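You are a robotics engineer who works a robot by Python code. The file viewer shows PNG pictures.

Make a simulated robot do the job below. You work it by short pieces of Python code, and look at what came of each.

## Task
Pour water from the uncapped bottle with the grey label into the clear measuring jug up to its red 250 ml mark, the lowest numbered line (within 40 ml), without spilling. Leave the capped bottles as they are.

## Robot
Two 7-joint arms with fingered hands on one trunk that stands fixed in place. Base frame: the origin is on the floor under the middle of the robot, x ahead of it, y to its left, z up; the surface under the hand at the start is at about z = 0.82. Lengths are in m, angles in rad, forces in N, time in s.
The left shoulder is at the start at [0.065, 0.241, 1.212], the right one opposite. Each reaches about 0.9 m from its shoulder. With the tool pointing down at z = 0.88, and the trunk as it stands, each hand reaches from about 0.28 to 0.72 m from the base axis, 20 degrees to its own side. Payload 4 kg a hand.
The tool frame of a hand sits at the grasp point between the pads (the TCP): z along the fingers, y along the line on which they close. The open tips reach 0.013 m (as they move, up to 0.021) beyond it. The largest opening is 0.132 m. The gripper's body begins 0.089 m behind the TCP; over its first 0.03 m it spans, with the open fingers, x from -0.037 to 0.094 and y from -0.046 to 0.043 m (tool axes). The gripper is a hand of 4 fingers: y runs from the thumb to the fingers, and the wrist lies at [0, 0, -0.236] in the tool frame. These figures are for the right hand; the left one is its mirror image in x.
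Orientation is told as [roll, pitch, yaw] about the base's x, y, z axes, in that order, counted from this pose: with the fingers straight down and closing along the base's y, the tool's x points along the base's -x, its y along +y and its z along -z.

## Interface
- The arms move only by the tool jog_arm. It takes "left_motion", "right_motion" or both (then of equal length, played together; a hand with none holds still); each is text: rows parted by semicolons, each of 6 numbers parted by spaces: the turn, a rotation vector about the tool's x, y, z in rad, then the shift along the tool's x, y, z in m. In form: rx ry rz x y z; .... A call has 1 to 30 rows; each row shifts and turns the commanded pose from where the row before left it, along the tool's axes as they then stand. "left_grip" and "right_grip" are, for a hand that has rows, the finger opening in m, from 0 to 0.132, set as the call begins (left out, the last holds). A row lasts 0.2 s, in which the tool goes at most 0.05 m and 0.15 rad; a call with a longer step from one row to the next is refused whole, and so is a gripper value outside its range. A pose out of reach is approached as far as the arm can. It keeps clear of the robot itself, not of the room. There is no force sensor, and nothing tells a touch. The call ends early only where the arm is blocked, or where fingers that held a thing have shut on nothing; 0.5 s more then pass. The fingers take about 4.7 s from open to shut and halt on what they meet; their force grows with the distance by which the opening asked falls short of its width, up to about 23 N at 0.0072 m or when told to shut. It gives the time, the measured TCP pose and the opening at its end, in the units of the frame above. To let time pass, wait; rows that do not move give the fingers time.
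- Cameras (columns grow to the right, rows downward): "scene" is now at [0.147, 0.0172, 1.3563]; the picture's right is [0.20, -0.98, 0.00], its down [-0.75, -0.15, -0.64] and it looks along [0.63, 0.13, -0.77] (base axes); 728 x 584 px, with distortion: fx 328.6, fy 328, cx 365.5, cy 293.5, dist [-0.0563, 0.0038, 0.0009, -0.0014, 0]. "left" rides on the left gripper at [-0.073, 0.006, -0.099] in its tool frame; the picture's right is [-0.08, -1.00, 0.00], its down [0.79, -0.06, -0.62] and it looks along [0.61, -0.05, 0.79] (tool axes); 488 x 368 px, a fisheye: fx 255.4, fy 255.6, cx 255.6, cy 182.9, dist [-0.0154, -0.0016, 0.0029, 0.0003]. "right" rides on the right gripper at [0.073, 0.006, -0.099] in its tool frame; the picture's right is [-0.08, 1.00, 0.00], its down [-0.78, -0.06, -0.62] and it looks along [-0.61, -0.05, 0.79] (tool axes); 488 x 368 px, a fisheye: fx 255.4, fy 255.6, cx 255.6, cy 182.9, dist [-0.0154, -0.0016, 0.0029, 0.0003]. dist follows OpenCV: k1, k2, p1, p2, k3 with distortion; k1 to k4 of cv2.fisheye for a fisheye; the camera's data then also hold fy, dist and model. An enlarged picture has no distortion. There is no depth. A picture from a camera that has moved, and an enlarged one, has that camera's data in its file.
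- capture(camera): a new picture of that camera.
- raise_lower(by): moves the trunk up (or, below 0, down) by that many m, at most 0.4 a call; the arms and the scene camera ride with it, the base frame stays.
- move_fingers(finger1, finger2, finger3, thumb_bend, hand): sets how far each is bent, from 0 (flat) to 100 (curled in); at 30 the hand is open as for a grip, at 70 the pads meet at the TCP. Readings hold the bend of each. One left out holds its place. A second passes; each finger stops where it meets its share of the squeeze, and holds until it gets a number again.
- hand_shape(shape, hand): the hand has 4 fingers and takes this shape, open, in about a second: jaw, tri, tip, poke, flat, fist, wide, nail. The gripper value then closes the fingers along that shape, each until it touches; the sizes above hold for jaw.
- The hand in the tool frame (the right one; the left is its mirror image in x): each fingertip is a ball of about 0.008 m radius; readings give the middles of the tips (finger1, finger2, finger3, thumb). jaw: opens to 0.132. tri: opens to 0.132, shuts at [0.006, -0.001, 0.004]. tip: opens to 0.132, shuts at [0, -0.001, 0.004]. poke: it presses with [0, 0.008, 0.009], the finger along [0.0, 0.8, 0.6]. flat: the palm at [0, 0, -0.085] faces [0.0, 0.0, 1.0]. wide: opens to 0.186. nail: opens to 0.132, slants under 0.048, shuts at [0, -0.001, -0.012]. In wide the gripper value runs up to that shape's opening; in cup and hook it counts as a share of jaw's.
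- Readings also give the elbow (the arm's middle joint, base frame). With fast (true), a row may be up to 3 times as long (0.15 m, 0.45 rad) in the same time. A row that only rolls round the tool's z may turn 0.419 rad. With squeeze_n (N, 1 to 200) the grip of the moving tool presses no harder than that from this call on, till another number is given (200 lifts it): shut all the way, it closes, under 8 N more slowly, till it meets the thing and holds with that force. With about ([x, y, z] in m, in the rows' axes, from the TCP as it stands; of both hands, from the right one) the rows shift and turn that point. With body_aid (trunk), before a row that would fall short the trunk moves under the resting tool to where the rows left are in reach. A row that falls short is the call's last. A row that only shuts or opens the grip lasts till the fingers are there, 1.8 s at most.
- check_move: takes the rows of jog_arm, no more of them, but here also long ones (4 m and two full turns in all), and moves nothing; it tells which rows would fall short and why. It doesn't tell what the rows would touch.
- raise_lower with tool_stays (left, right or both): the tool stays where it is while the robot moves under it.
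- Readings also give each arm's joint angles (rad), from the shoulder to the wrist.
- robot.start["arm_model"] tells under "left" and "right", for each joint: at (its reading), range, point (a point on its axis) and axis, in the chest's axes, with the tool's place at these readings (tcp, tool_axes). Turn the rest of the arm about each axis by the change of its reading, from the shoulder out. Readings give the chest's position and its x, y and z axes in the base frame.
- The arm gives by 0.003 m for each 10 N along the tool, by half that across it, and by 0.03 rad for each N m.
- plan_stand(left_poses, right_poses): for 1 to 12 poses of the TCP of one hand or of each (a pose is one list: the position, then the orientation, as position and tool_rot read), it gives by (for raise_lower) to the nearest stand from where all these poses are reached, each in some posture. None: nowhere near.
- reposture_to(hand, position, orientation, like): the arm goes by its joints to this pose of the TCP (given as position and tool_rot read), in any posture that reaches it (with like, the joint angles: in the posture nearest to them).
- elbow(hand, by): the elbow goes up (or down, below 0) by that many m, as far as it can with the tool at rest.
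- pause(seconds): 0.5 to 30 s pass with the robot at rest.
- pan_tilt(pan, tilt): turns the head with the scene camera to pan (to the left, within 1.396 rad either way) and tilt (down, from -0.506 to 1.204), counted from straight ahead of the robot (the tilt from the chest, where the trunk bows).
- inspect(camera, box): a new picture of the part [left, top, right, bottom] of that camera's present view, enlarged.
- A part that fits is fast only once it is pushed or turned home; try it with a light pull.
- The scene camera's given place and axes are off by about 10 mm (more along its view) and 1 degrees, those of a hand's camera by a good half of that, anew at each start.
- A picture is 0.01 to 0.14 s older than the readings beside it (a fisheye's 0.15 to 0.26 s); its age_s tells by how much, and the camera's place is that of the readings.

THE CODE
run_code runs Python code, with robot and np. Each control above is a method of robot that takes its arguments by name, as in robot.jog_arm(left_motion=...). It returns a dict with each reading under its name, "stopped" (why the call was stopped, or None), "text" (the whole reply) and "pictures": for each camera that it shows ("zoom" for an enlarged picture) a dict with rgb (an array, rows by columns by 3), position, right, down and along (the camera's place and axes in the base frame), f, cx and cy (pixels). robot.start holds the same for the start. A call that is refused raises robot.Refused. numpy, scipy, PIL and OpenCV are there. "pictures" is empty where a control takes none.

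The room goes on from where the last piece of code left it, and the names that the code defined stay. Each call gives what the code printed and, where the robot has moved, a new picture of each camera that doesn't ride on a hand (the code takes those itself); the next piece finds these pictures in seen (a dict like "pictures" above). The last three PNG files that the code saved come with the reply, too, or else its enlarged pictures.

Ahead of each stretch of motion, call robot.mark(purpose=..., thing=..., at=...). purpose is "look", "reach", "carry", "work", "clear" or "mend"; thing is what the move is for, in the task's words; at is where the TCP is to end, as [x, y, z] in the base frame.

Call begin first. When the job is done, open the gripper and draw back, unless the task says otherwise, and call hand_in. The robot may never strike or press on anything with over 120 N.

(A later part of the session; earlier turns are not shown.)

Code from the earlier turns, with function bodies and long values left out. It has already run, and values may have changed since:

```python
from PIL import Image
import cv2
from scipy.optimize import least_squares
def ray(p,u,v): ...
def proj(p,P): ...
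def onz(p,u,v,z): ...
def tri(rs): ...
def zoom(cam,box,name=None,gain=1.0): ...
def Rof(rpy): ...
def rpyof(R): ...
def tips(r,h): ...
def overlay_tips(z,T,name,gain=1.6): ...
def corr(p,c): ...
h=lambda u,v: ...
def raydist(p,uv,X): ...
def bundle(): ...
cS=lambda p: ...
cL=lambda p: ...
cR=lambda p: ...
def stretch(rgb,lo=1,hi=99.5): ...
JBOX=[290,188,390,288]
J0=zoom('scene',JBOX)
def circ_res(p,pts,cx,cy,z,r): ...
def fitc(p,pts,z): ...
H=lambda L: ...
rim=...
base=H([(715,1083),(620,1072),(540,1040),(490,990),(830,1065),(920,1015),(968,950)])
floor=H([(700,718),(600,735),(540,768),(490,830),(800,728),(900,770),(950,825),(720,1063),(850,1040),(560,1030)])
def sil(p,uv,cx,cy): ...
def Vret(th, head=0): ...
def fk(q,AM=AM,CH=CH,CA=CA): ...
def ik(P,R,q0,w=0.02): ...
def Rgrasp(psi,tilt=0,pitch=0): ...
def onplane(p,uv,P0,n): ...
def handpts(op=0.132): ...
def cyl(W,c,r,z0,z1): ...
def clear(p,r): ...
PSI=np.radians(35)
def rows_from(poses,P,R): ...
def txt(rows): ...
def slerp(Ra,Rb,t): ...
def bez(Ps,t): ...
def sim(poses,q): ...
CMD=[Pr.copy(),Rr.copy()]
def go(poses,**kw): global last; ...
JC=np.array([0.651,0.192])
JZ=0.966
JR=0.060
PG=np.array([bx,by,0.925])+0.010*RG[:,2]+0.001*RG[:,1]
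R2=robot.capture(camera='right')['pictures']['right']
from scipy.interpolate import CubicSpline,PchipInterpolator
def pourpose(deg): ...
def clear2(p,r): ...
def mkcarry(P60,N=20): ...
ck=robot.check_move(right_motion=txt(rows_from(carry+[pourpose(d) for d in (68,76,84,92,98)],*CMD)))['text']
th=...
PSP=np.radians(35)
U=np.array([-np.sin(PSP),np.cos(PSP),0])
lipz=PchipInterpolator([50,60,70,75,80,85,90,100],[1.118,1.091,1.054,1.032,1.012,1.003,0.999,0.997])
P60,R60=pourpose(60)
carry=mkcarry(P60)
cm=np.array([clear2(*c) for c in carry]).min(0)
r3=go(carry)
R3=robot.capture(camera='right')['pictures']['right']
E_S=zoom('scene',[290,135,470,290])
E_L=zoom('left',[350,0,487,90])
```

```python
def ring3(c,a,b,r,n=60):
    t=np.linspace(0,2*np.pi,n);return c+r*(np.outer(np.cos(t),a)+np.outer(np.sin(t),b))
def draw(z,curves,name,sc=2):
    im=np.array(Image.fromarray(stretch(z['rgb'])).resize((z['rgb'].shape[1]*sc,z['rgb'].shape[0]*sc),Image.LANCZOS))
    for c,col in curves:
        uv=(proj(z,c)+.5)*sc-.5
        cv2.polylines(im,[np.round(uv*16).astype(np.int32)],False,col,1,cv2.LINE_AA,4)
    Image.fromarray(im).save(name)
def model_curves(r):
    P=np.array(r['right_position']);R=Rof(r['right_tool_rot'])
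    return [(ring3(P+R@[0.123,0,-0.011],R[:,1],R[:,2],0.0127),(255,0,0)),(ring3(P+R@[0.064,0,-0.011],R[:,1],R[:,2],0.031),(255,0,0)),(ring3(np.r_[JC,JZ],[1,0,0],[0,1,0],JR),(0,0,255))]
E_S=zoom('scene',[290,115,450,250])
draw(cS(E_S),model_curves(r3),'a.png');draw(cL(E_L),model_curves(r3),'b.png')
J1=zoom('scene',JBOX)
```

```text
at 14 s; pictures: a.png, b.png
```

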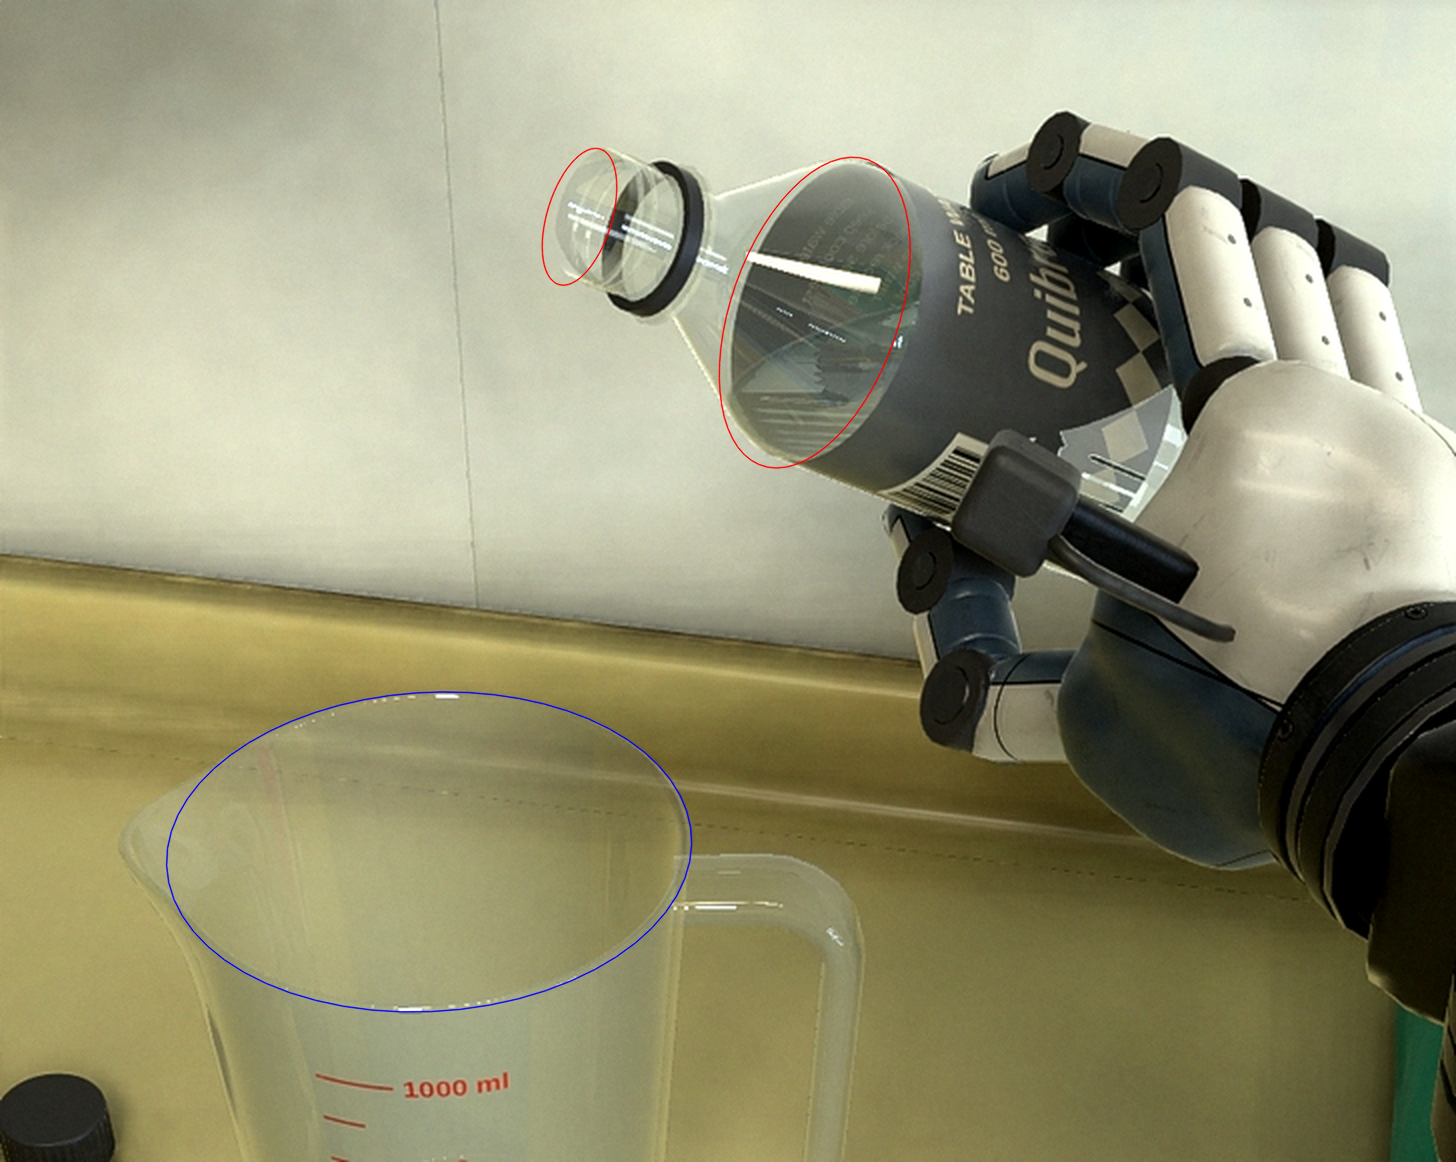

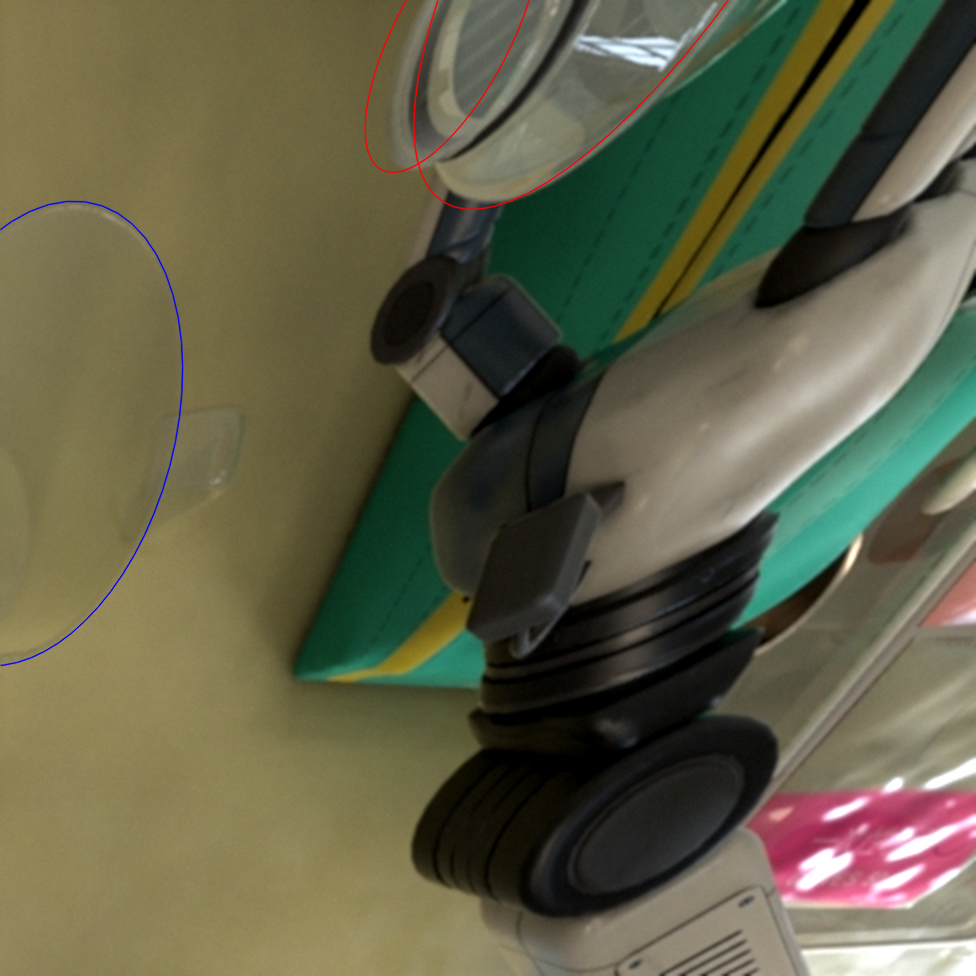

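```python
LIP=np.array([0.121,-0.0125,-0.011])
robot.mark(purpose='work',thing='pour water from the bottle into the measuring jug',at=pourpose(91)[0].tolist())
degs=[61,63,65.5,68,70.5,73,75,76.8,78.3,79.5,80.5,81.3,82,82.5,83]
r4=go([pourpose(d) for d in degs])
F_S=zoom('scene',[285,155,435,290]);J2=zoom('scene',JBOX);F_L=zoom('left',[350,0,487,90])
Image.fromarray(stretch(F_S['rgb'])).resize((1456,1162),Image.LANCZOS).save('a.png')
Image.fromarray(stretch(F_L['rgb'])).save('b.png')
```

```text
t 16.9 stopped None pos [0.7414 0.0806 1.0031] err [-0.001  -0.0001 -0.0003] rot err(tool) [-0.003   0.0019  0.0028] open 0.0492
q [1.18, 0.291, 1.639, 1.325, -0.745, 0.468, -1.072] elbow [0.3714, -0.313, 1.0664] chest [0.0445, 0.0004, 1.2133]
at 17 s; pictures: scene, a.png, b.png
```

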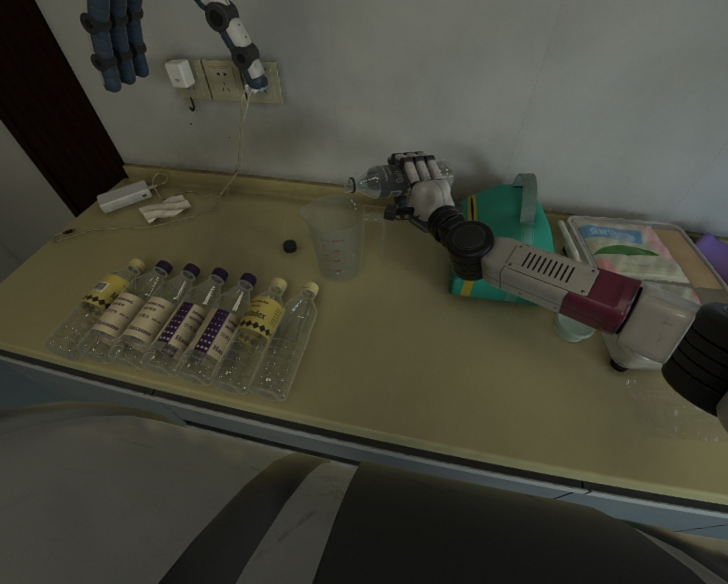

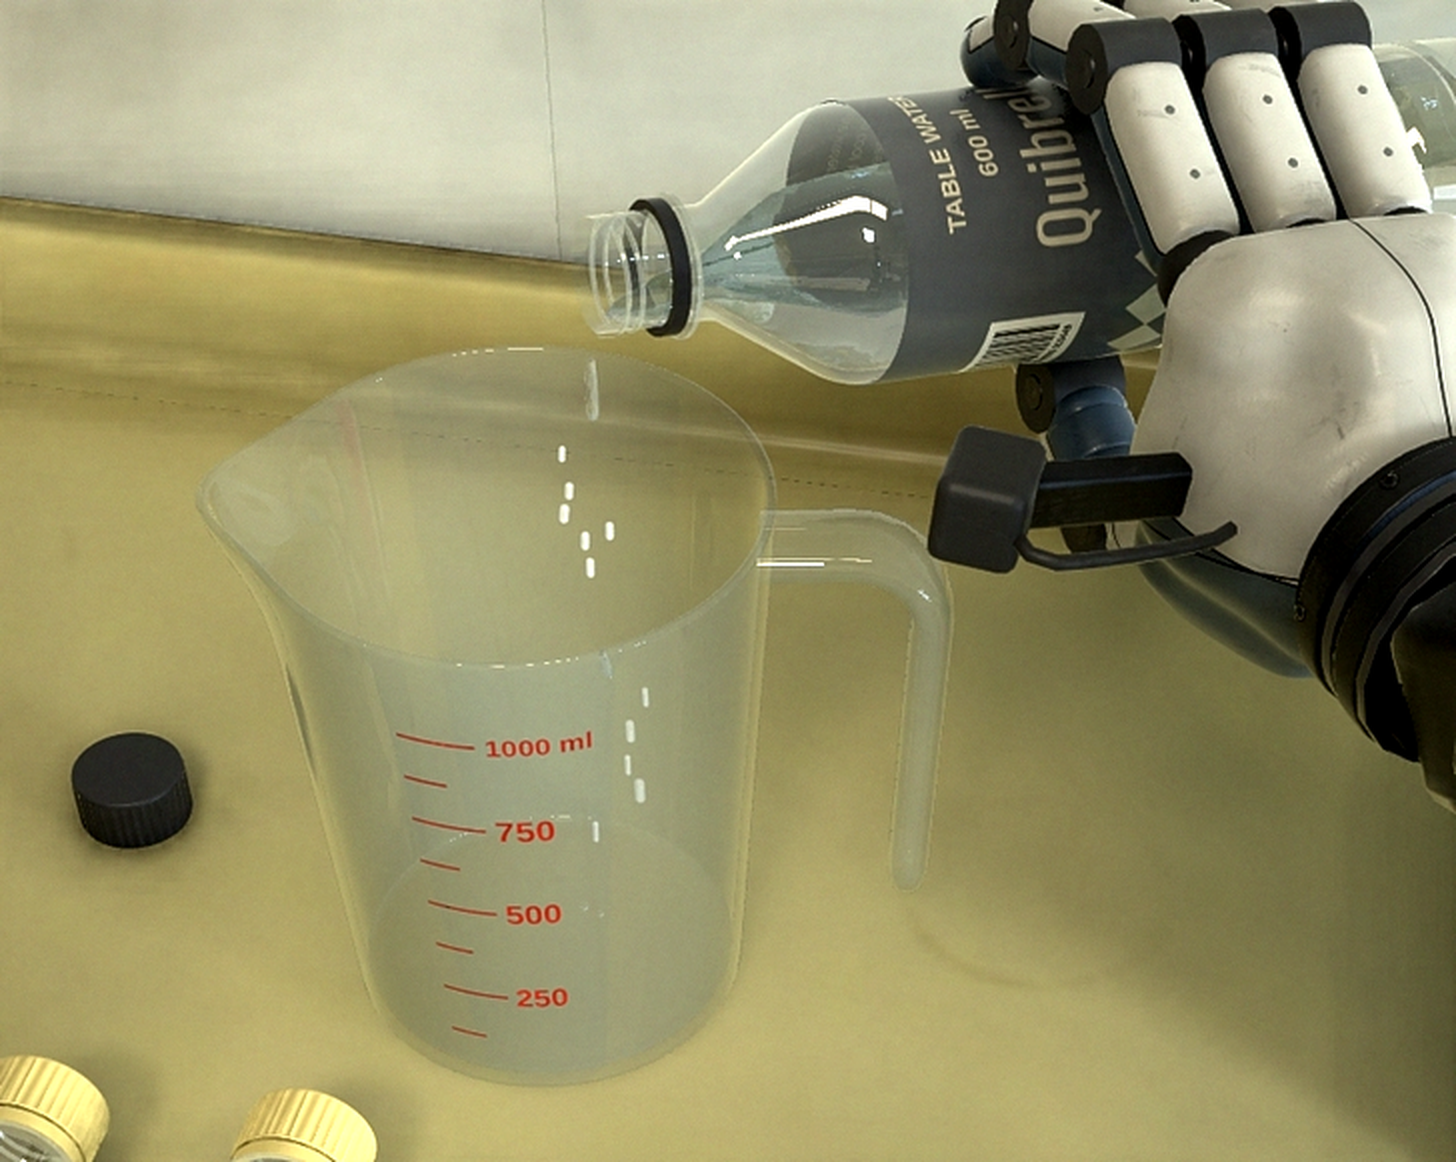

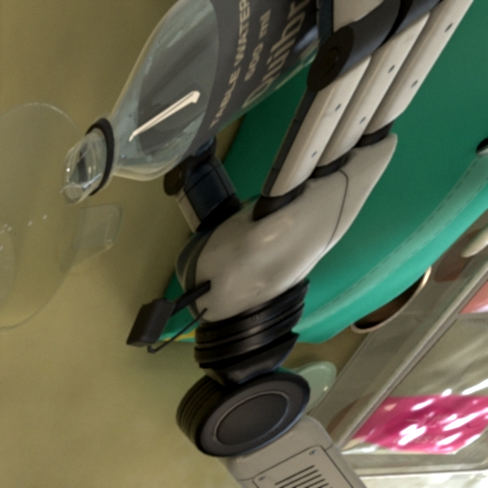

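```python
r5=go([pourpose(d) for d in (83.6,84.4,85.2,85.9,86.5,87,87.5,87.9,88.3,88.6,88.8,89)])
J3=zoom('scene',JBOX);F_S=zoom('scene',[285,155,435,290])
Image.fromarray(stretch(F_S['rgb'])).save('a.png')
Image.fromarray(stretch(J3['rgb'])).resize((1456,1162),Image.BICUBIC).save('b.png',compress_level=1)
```

```text
t 22.3 stopped None pos [0.7415 0.0816 1.0089] err [-0.0006  0.0006 -0.0009] rot err(tool) [0.0048 0.0019 0.0015] open 0.0492
q [1.213, 0.297, 1.604, 1.337, -0.71, 0.485, -1.171] elbow [0.3737, -0.3142, 1.0726] chest [0.0445, 0.0004, 1.2131]
at 23 s; pictures: scene, a.png, b.png
```

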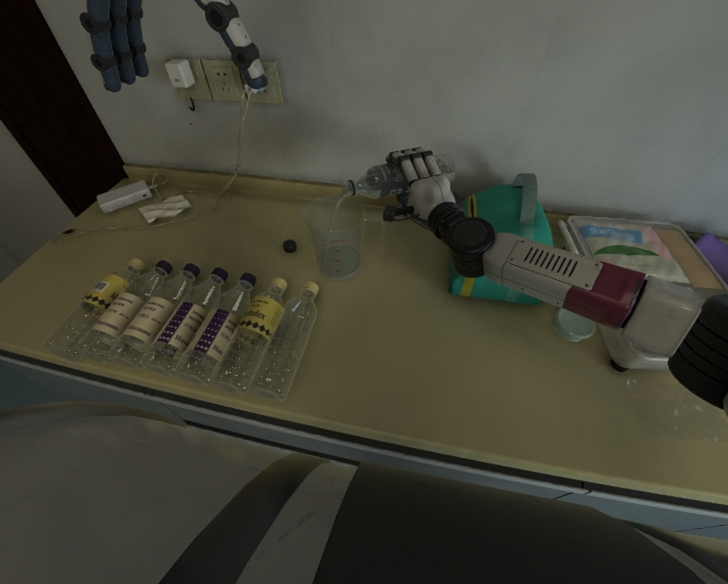

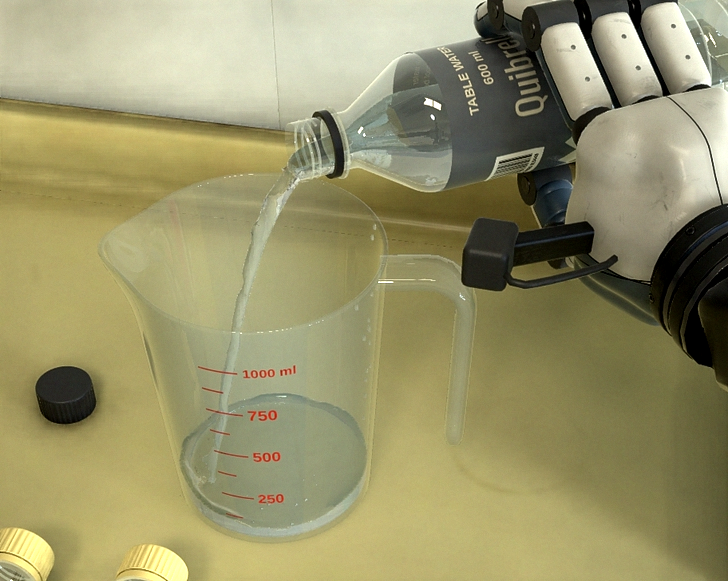

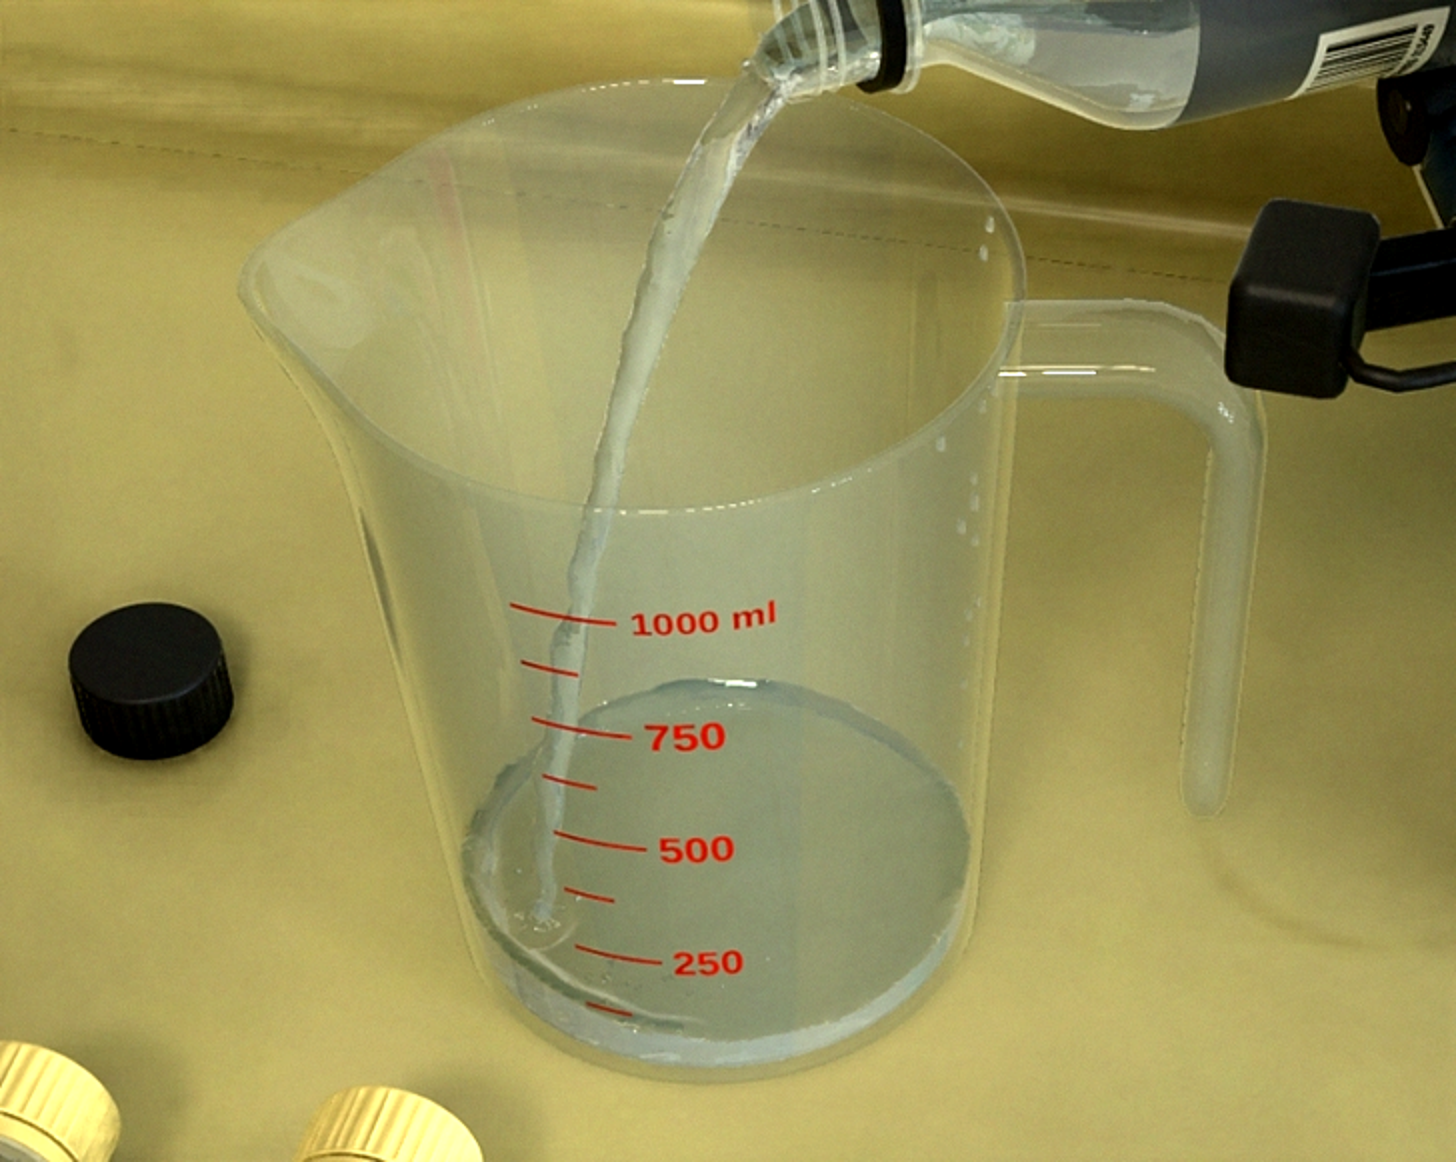

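```python
import time
from scipy.ndimage import map_coordinates,gaussian_filter1d
lipd=PchipInterpolator([50,60,70,80,88,92,100],[0.055,0.036,0.027,0.018,0.010,0.009,0.009])
def pp(deg,d=None,dz=0):
    R=Rgrasp(PSP,np.radians(deg));L=np.r_[JC,lipz(deg)+dz]-(lipd(deg) if d is None else d)*U
    return L-R@LIP,R
ZS=np.arange(0.826,0.885,0.0004);az=np.arctan2(JC[1]-.027,JC[0]-.152)-np.radians(np.linspace(12,48,30))
GR=np.array([[JC[0]+r*np.cos(a),JC[1]+r*np.sin(a),z] for z in ZS for r in [0.0486+(z-0.826)*0.0707] for a in az])
def prof(J):
    uv=proj(cS(J),GR);g=J['rgb'][:,:,0].astype(np.float32)
    return np.median(map_coordinates(g,[uv[:,1],uv[:,0]],order=1).reshape(len(ZS),-1),1)
PE=prof(J1)
def edge(J):
    d=gaussian_filter1d(prof(J)/PE,2,order=1);k=d.argmax();return ZS[k],d[k]
z3,s3=edge(J3);print('ref',z3,s3)
ok=0.830<z3<0.845
def level():
    o=robot.inspect(camera='scene',box=JBOX);J=o['pictures']['zoom'];z,st=edge(J)
    V=82+(z-z3)*7850;LOG.append((o.get('time_s'),time.time()-T0,V,st,J));return V,st
back=[pp(d,dz=0.003) for d in (90,84,77,70.5,65,61.5)]+[pp(60)]
print(np.array([clear2(*c) for c in back+[pp(92),pp(94.3)]]).min(0))
LOG=[];T0=time.time()
V,st=level()
seq=list(zip((89.8,90.6,91.2,91.7,92.1,92.4,92.7,93,93.3,93.5),np.interp(range(10),[-1,6],[0.022,0.009])))
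n=10 if not ok else int(np.clip((215-V)/6,2,10))
go([pp(a,d) for a,d in seq[:n]])
V,st=level()
if n==10 and (V<200 or not ok):
    go([pp(a) for a in (93.8,94.1,94.3)]);V,st=level()
t1=time.time()
while time.time()-t1<(6 if ok else 1.5) and len(LOG)<22:
    if ok and V>=240: break
    V,st=level()
r6=go(back)
for l in LOG: print(l[:4])
J4=zoom('scene',JBOX);print('final',82+(edge(J4)[0]-z3)*7850)
Image.fromarray(stretch(LOG[-1][4]['rgb'])).save('a.png')
Image.fromarray(stretch(J4['rgb'])).resize((1456,1162),Image.BICUBIC).save('b.png',compress_level=1)
```

```text
ref 0.8331999999999992 0.015334484
[0.017 0.015 0.036 0.112 0.811]
t 27.3 stopped None pos [0.7338 0.0926 1.0169] err [-0.0002 -0.     -0.0009] rot err(tool) [-0.0021 -0.0011 -0.0019] open 0.0491
q [1.257, 0.286, 1.546, 1.37, -0.663, 0.543, -1.25] elbow [0.3798, -0.3126, 1.087] chest [0.0444, 0.0004, 1.2131]
t 29.6 stopped None pos [0.7441 0.0778 1.0412] err [-0.0002 -0.0001 -0.0001] rot err(tool) [ 0.0008  0.0017 -0.0036] open 0.049
q [1.173, 0.312, 1.758, 1.393, -0.525, 0.436, -0.951] elbow [0.3698, -0.32, 1.067] chest [0.0465, 0.0008, 1.2125]
(None, 37.75008034706116, np.float64(141.65999999999343), np.float32(0.033169385))
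(None, 76.14645957946777, np.float64(213.87999999998547), np.float32(0.02999044))
(None, 79.83089065551758, np.float64(217.01999999998512), np.float32(0.028687285))
(None, 83.61636352539062, np.float64(210.73999999998583), np.float32(0.030725565))
final 229.57999999998376
at 30 s; pictures: scene, a.png, b.png
```

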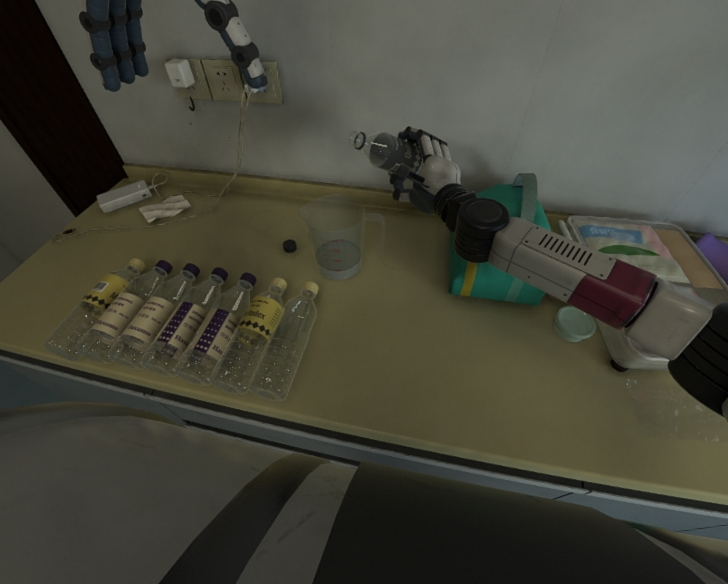

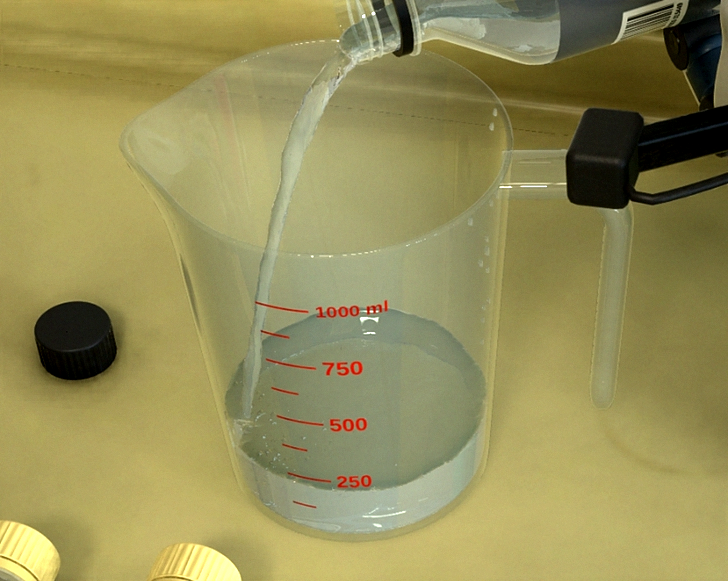

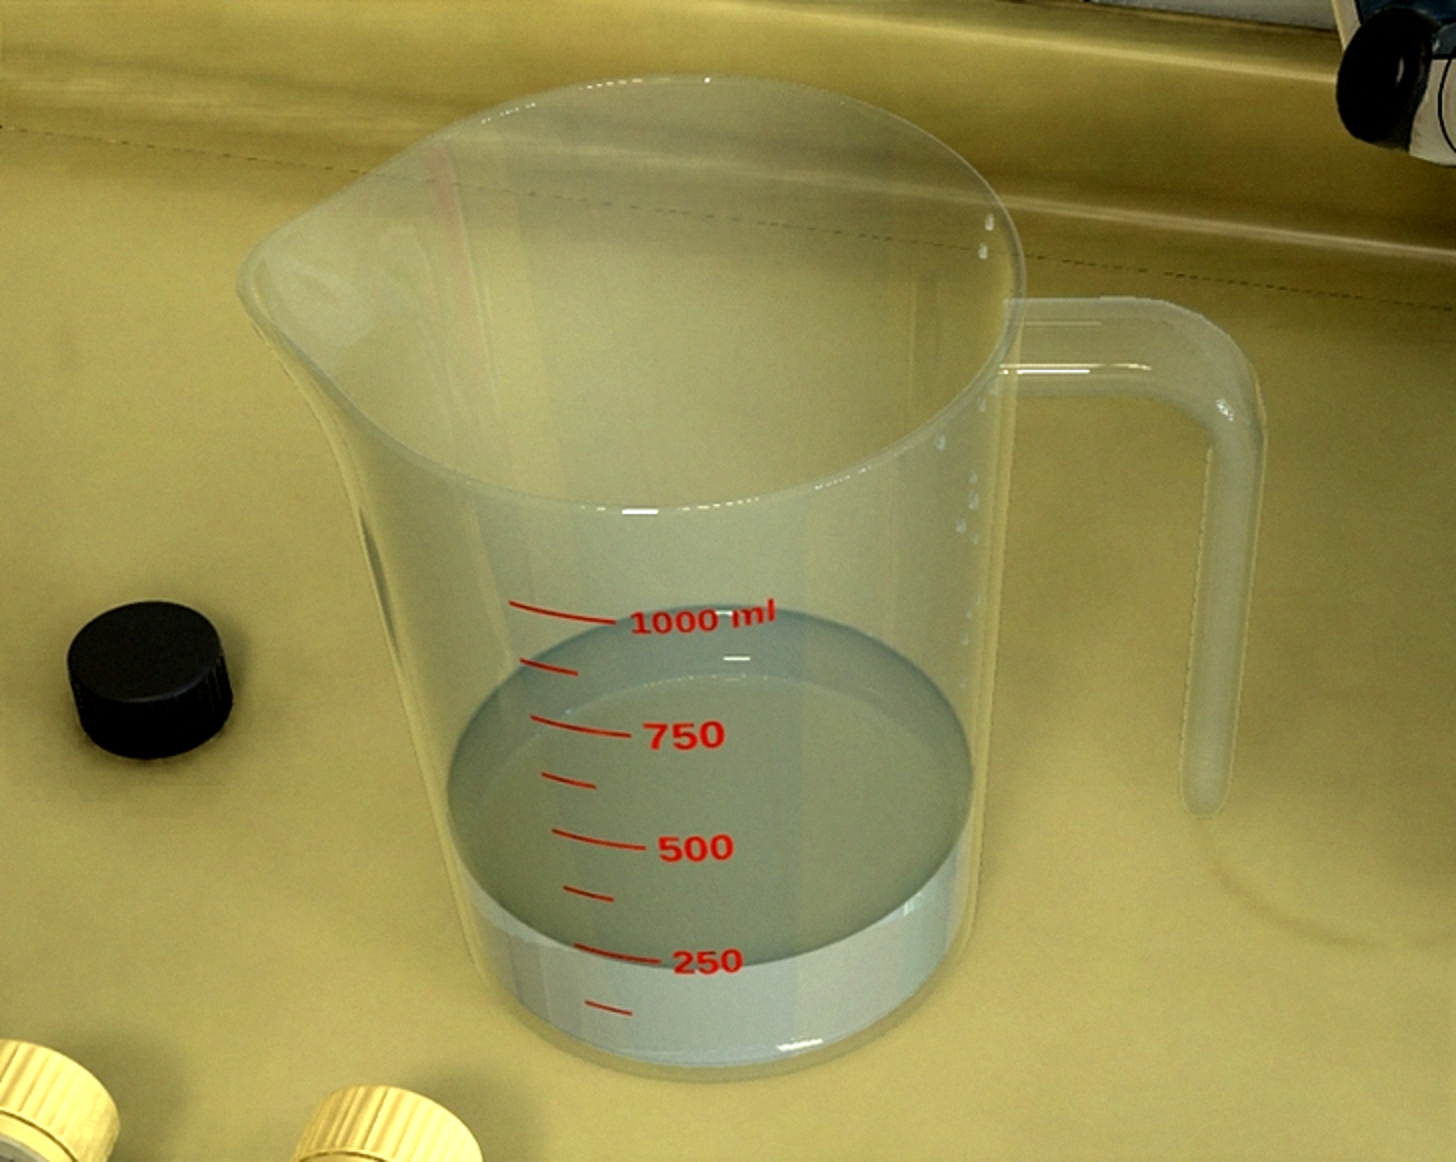

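```python
J5=zoom('scene',JBOX);p5=cS(J5)
im=J5['rgb'].astype(float)
Image.fromarray(stretch(J5['rgb'][280:560,200:510])).resize((1240,1120),Image.BICUBIC).save('a.png')
# red ticks
red=im[:,:,0]-im[:,:,1]
from scipy.ndimage import label
lab,n=label(red>12,np.ones((3,3)))
ticks=[]
for k in range(1,n+1):
    v,u=np.nonzero(lab==k)
    if len(u)>15 and np.ptp(u)>18 and 240<u.min()<300 and np.ptp(v)<16 and v.min()>280:
        pts=[]
        for uu in range(u.min()+2,u.max()-1):
            v0=int(round(v[u==uu].mean()));w=np.clip(red[v0-3:v0+4,uu]-np.median(red[v0-8:v0+9,uu]),0,None);pts.append((uu,(w*np.arange(v0-3,v0+4)).sum()/w.sum()))
        ticks.append(pts)
print(len(ticks))
# water edge by radial search
def refine(cx,cy,z,r,g,angs,w=0.003,sign=1):
    pts=[]
    for a in angs:
        rs=np.linspace(r-w,r+w,61);P=np.c_[cx+rs*np.cos(a),cy+rs*np.sin(a),np.full(61,z)]
        pr=0
        for da in (-.02,-.01,0,.01,.02):
            uv=proj(p5,np.c_[cx+rs*np.cos(a+da),cy+rs*np.sin(a+da),np.full(61,z)]);pr=pr+map_coordinates(g,[uv[:,1],uv[:,0]],order=1)
        k=(sign*gaussian_filter1d(pr,3,order=1))[4:-4].argmax()+4;pts.append(tuple(proj(p5,P[k])[0]))
    return pts
w0=H([(720,604),(600,624),(500,682),(448,790),(480,890),(560,942),(700,969),(830,950),(930,885),(972,780),(940,690),(850,625)])
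c=fitc(p5,w0,0.855)[0]
wp=refine(c[0],c[1],0.855,c[2],im[:,:,1],np.linspace(0,2*np.pi,72,endpoint=False))
def cone(p,uv,cx,cy,rf):
    o,d=ray(p,*uv);f=lambda t:np.hypot(*(o+t*d)[:2]-[cx,cy])-rf((o+t*d)[2])
    from scipy.optimize import brentq
    tm=((np.array([cx,cy])-o[:2])@d[:2])/(d[:2]@d[:2]);return o+brentq(f,0.1,tm)*d
for cx,cy in ((0.651,0.192),(0.649,0.1913)):
    fz=lambda p,pts,z0:least_squares(lambda x:circ_res(p,pts,cx-0.31*x[2],cy+0.95*x[2],x[0],x[1]),[z0,.05,0],loss='soft_l1',f_scale=0.0003).x
    w=fz(p5,wp,.855);b=fz(cS(J0),base,.825);rm=fz(cS(J0),rim,.966);fl=fz(cS(J0),floor,.828)
    print('water',w,'base',b,'rim',rm,'floor',fl)
    rf=lambda z:b[1]+(rm[1]-b[1])*(z-b[0])/(rm[0]-b[0])
    print('outer r at water',rf(w[0]),'ticks',np.array([np.mean([cone(p5,q,cx,cy,rf)[2] for q in t]) for t in ticks]))
    print([sil(cS(J0),q,cx,cy) for q in H([(428,780),(464,940),(988,780),(977,920),(1005,550),(400,660)])])
K_S=zoom('scene',[330,200,440,300]);Image.fromarray(stretch(K_S['rgb'])).resize((1456,1162),Image.BICUBIC).save('b.png')
```

```text
8
water [0.8528 0.0498 0.0003] base [ 0.8229  0.0508 -0.0004] rim [0.9657 0.0602 0.0001] floor [0.8254 0.0477 0.0011]
outer r at water 0.052721595349627386 ticks [0.9426 0.9296 0.9163 0.9024 0.8882 0.8734 0.8579 0.8419]
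[(np.float64(-0.0525), np.float64(0.8634)), (np.float64(-0.0508), np.float64(0.8204)), (np.float64(0.0523), np.float64(0.8519)), (np.float64(0.0498), np.float64(0.8139)), (np.float64(0.0558), np.float64(0.9083)), (np.float64(-0.0539), np.float64(0.8933))]
water [0.8547 0.0496 0.0004] base [ 0.825   0.0506 -0.0003] rim [0.9673 0.0599 0.0002] floor [0.8275 0.0476 0.0011]
outer r at water 0.05250936159144447 ticks [0.9443 0.9313 0.918  0.9042 0.8901 0.8752 0.8599 0.8439]
[(np.float64(-0.0524), np.float64(0.8654)), (np.float64(-0.0507), np.float64(0.8225)), (np.float64(0.0521), np.float64(0.8539)), (np.float64(0.0495), np.float64(0.816)), (np.float64(0.0556), np.float64(0.9101)), (np.float64(-0.0537), np.float64(0.8951))]
at 31 s; pictures: a.png, b.png
```

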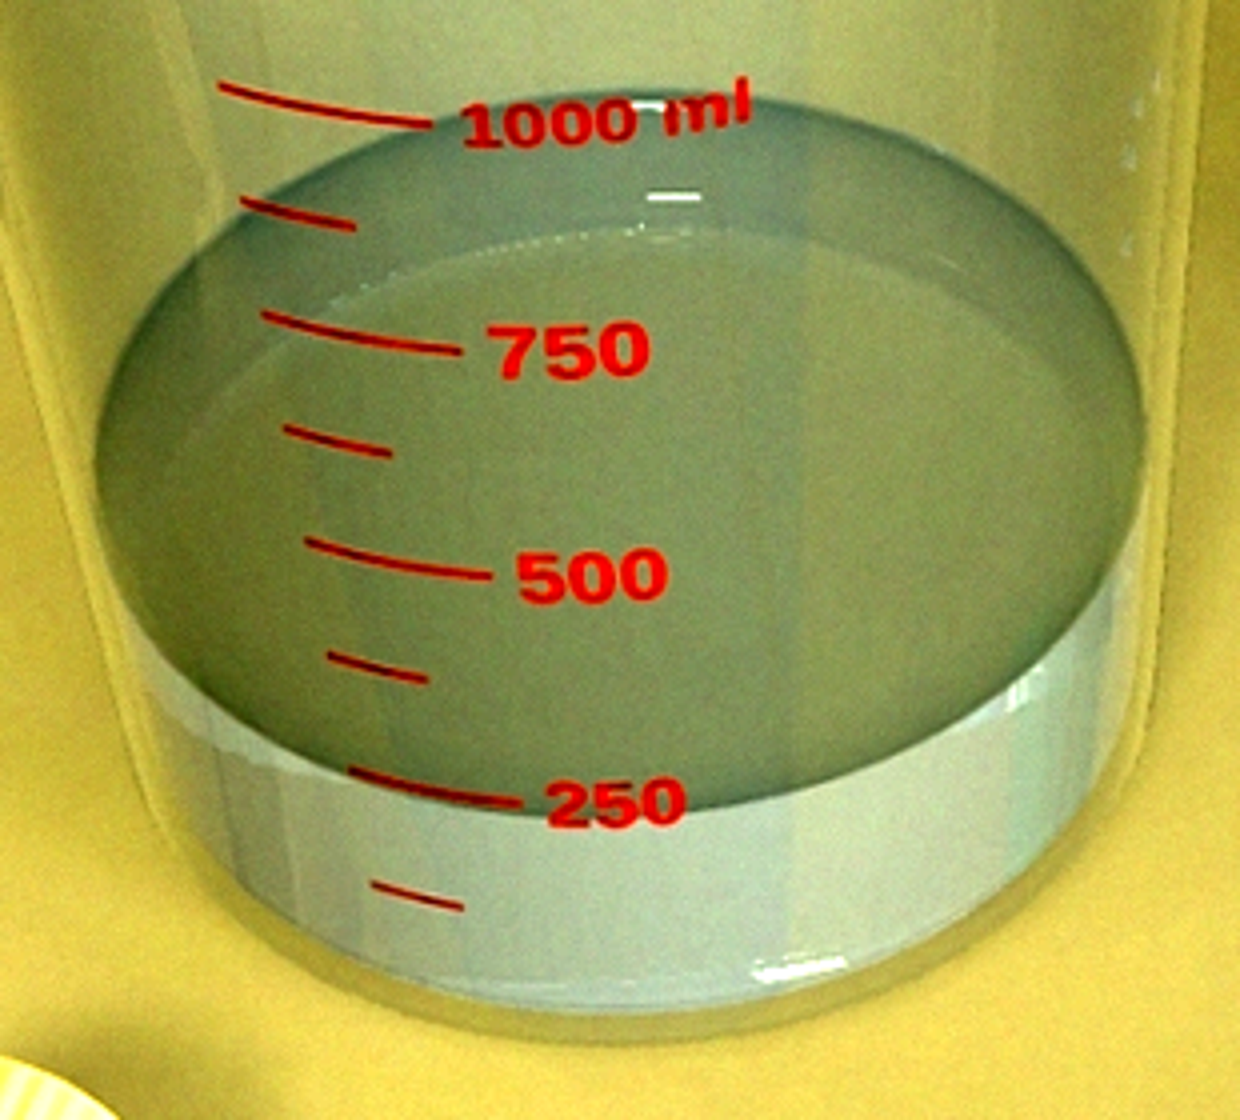

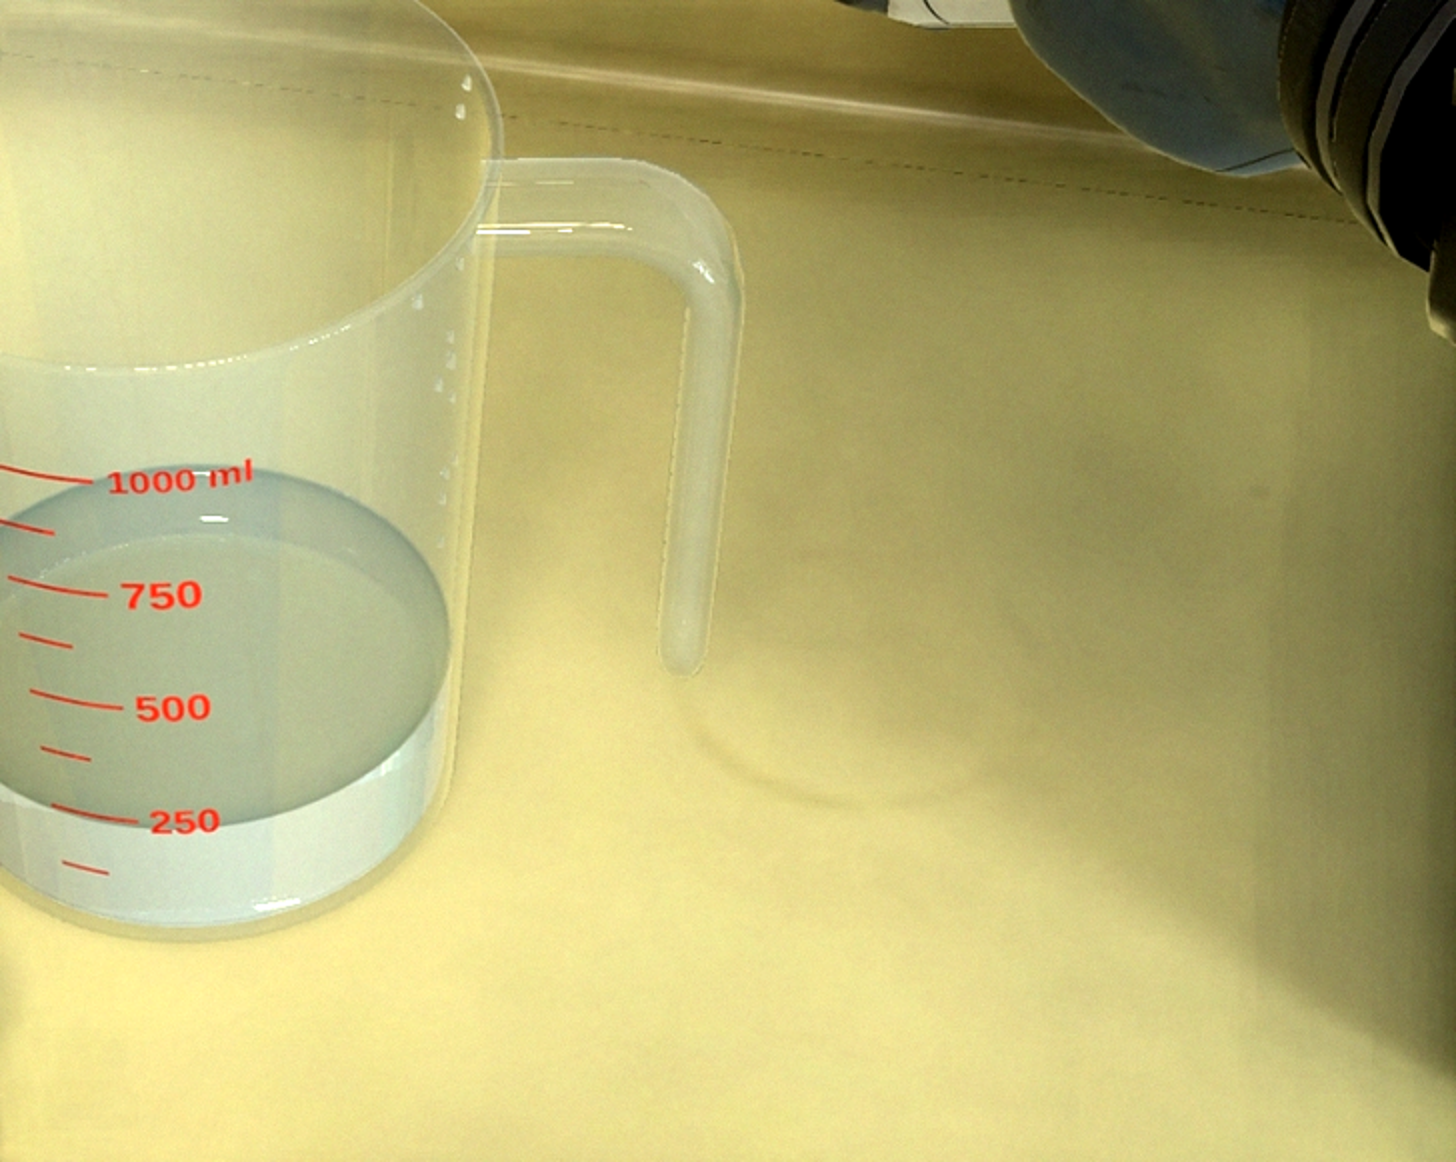

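```python
from scipy.optimize import brentq
OFF=82+(edge(J5)[0]-z3)*7850-210;print('detector offset',OFF)
hh=np.linspace(0,0.022,45)
def Qi(h):
    y=np.linspace(0,h,80);return np.trapezoid(np.sqrt(2*9.81*(h-y))*2*np.sqrt(np.clip(y*(0.022-y),0,None)),y)*1e6
QI=np.array([Qi(x) for x in hh])
def simflow(ts,ds,Vb,Cd,dt=0.02):
    T=np.arange(ts[0],ts[-1],dt);out=[];V=0
    for t in T:
        th=np.radians(np.interp(t,ts,ds));q=0
        if Vb-V>Vret(th): q=Cd*np.interp(brentq(lambda x:Vret(th,x)-(Vb-V),0,0.05,xtol=1e-5),hh,QI)
        V+=q*dt;out.append((V,q))
    return T,np.array(out)
ts=list(16.9-0.2*np.arange(15)[::-1])+[19.9]+list(22.3-0.2*np.arange(12)[::-1])+[25.3]+list(27.3-0.2*np.arange(10)[::-1])+[28.1,28.3,28.5,28.7]
ds=degs+[83]+[83.6,84.4,85.2,85.9,86.5,87,87.5,87.9,88.3,88.6,88.8,89]+[89]+[a for a,d in seq]+[93.5,90,84,77]
obs=[(22.1,82-OFF),(24.7,141.7-OFF),(27.25,214-OFF),(28.7,210)]
def f(x):
    T,o=simflow(ts,ds,*x);return [np.interp(t,T,o[:,0])-v for t,v in obs]
o=least_squares(f,[376,0.6],x_scale=[10,.1],diff_step=1e-2);print(o.x,o.fun)
for top in (94.5,95,95.5):
    up=[60,62,66,71,76,81,85,88.5,91.3,93.3,top-.5,top]
    for hold in (0.6,1.0,1.4,1.8):
        t_=list(0.2*np.arange(len(up)));t_+=[t_[-1]+hold,t_[-1]+hold+.2,t_[-1]+hold+.4]
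        T,oo=simflow(t_,up+[top,91,85],o.x[0]-210,o.x[1]);print(top,hold,oo[-1,0].round(1),oo[:,1].max().round(1),np.interp(t_[-3],T,oo[:,1]).round(1))
```

```text
detector offset 19.579999999983755
[340.0043   1.3349] [ 1.9    -1.799  -4.3006  4.466 ]
94.5 0.6 27.7 30.6 19.8
94.5 1.0 34.3 30.6 15.3
94.5 1.4 39.6 30.6 12.1
94.5 1.8 43.8 30.6 9.8
95 0.6 33.2 37.8 23.3
95 1.0 40.9 37.8 17.6
95 1.4 46.9 37.8 13.6
95 1.8 51.6 37.8 10.8
95.5 0.6 38.9 45.3 26.7
95.5 1.0 47.7 45.3 19.7
95.5 1.4 54.3 45.3 14.9
95.5 1.8 59.4 45.3 11.6
at 31 s; pictures: none, as the robot has not moved
```

```python
up=[62,66,71,76,81,85,88.5,91.3,93.2,94.2,94.6,94.8,95,95.1,95.2,95.2]
dn=[91,84.5,77.5,71,65.5,61.8,60]
T,oo=simflow(list(0.2*np.arange(len(up+dn)+1)),[60]+up+dn,o.x[0]-210,o.x[1]);print(oo[-1,0],oo[:,1].max())
path=[pp(d,dz=0.002) for d in up+dn]
print(np.array([clear2(*c) for c in path]).min(0))
robot.mark(purpose='work',thing='top up the measuring jug to its 250 ml mark',at=path[-1][0].tolist())
r7=go(path)
J6=zoom('scene',JBOX);print('level',82+(edge(J6)[0]-z3)*7850-OFF)
Image.fromarray(stretch(J6['rgb'])).resize((1456,1162),Image.BICUBIC).save('a.png',compress_level=1)
```

```text
40.54516369692562 31.920266479270897
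[0.016 0.015 0.033 0.111 0.811]
t 35.8 stopped None pos [0.7442 0.0774 1.0428] err [-0.0001 -0.0005 -0.0005] rot err(tool) [-0.0007 -0.0027  0.0004] open 0.0492
q [1.176, 0.314, 1.752, 1.396, -0.518, 0.443, -0.949] elbow [0.3714, -0.3178, 1.0693] chest [0.0458, 0.0003, 1.213]
level 269.6599999999934
at 36 s; pictures: scene, a.png
```

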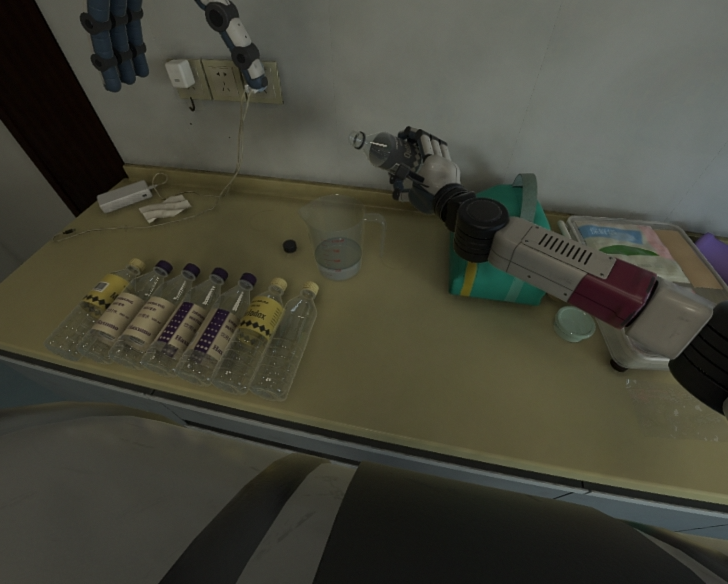

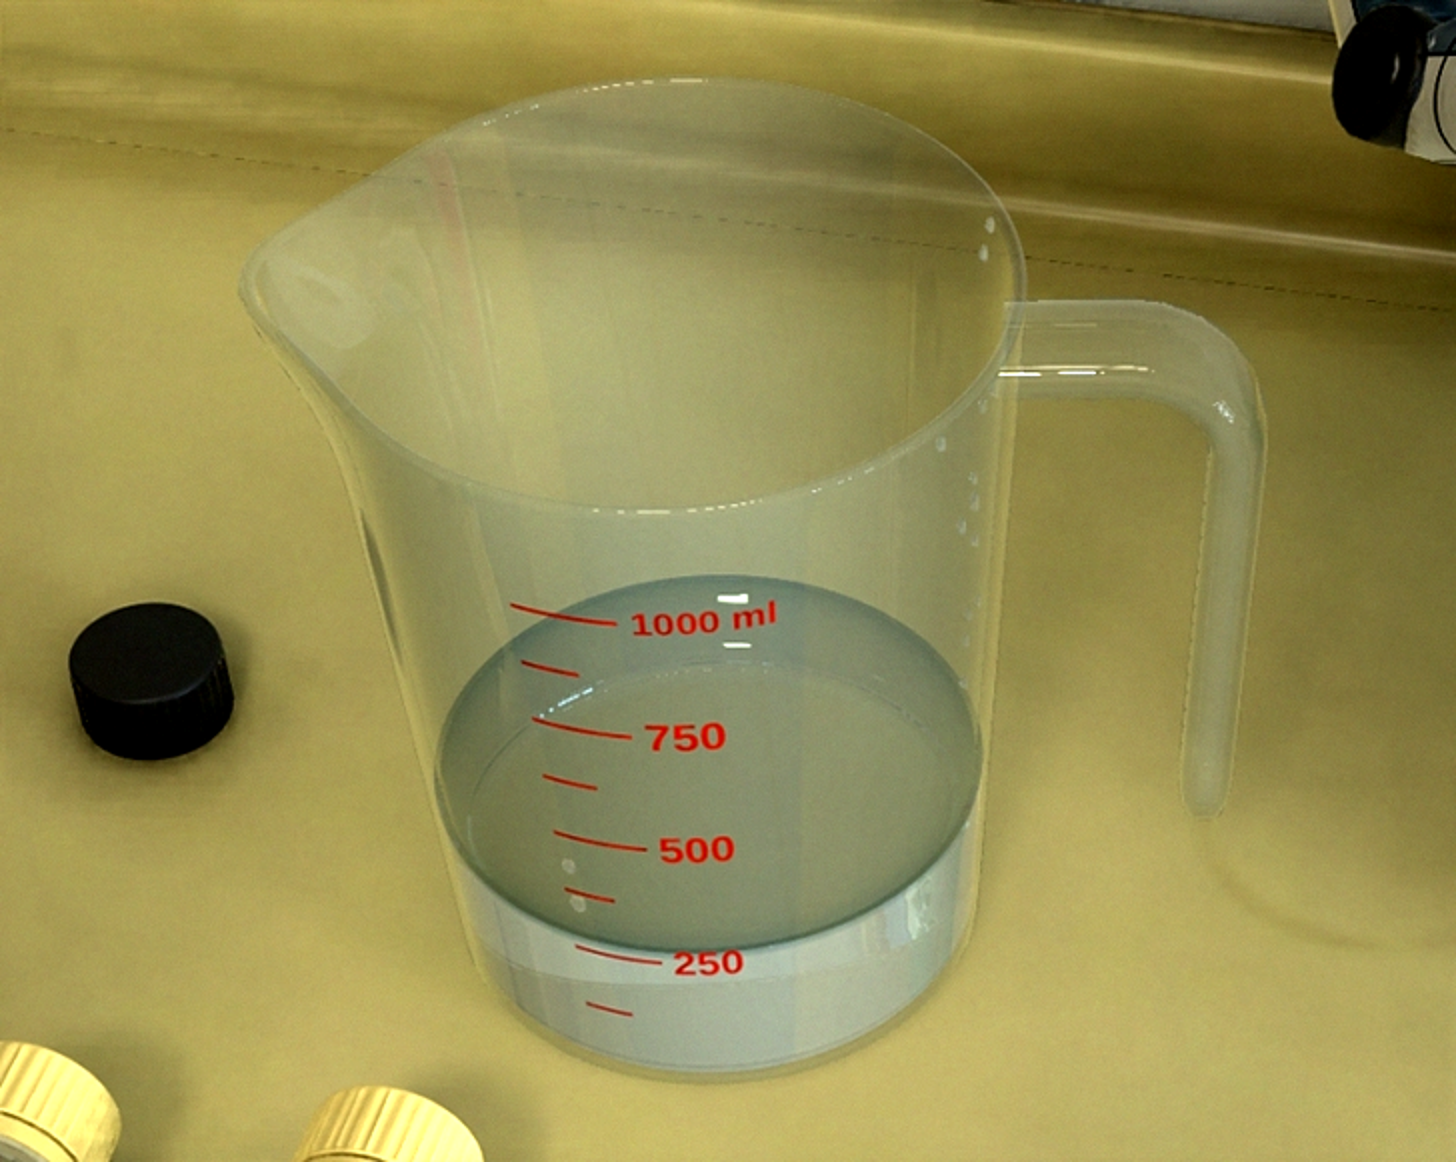

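```python
def measure():
    global p5
    J=zoom('scene',JBOX);p5=cS(J);im=J['rgb'].astype(float)
    w0=H([(720,575),(600,594),(490,662),(437,770),(480,882),(560,930),(700,953),(830,935),(940,865),(983,750),(940,652),(850,596)])
    c=fitc(p5,w0,0.86)[0];wp=refine(c[0],c[1],0.86,c[2],im[:,:,1],np.linspace(0,2*np.pi,72,endpoint=False))
    w=least_squares(lambda x:circ_res(p5,wp,.651-0.31*x[2],.192+0.95*x[2],x[0],x[1]),[.86,.05,0],loss='soft_l1',f_scale=0.0003).x
    print('water',w,'ml',250+(w[0]-0.8579)*8000);return J
J7=measure()
R4=robot.capture(camera='right')['pictures']['right']
Image.fromarray(np.hstack([stretch(R2['rgb'])[:,110:380],stretch(R4['rgb'])[:,110:380]])).resize((1080,736),Image.LANCZOS).save('a.png')
```

```text
water [0.8591 0.0516 0.0003] ml 259.25574878112025
at 37 s; pictures: a.png
```

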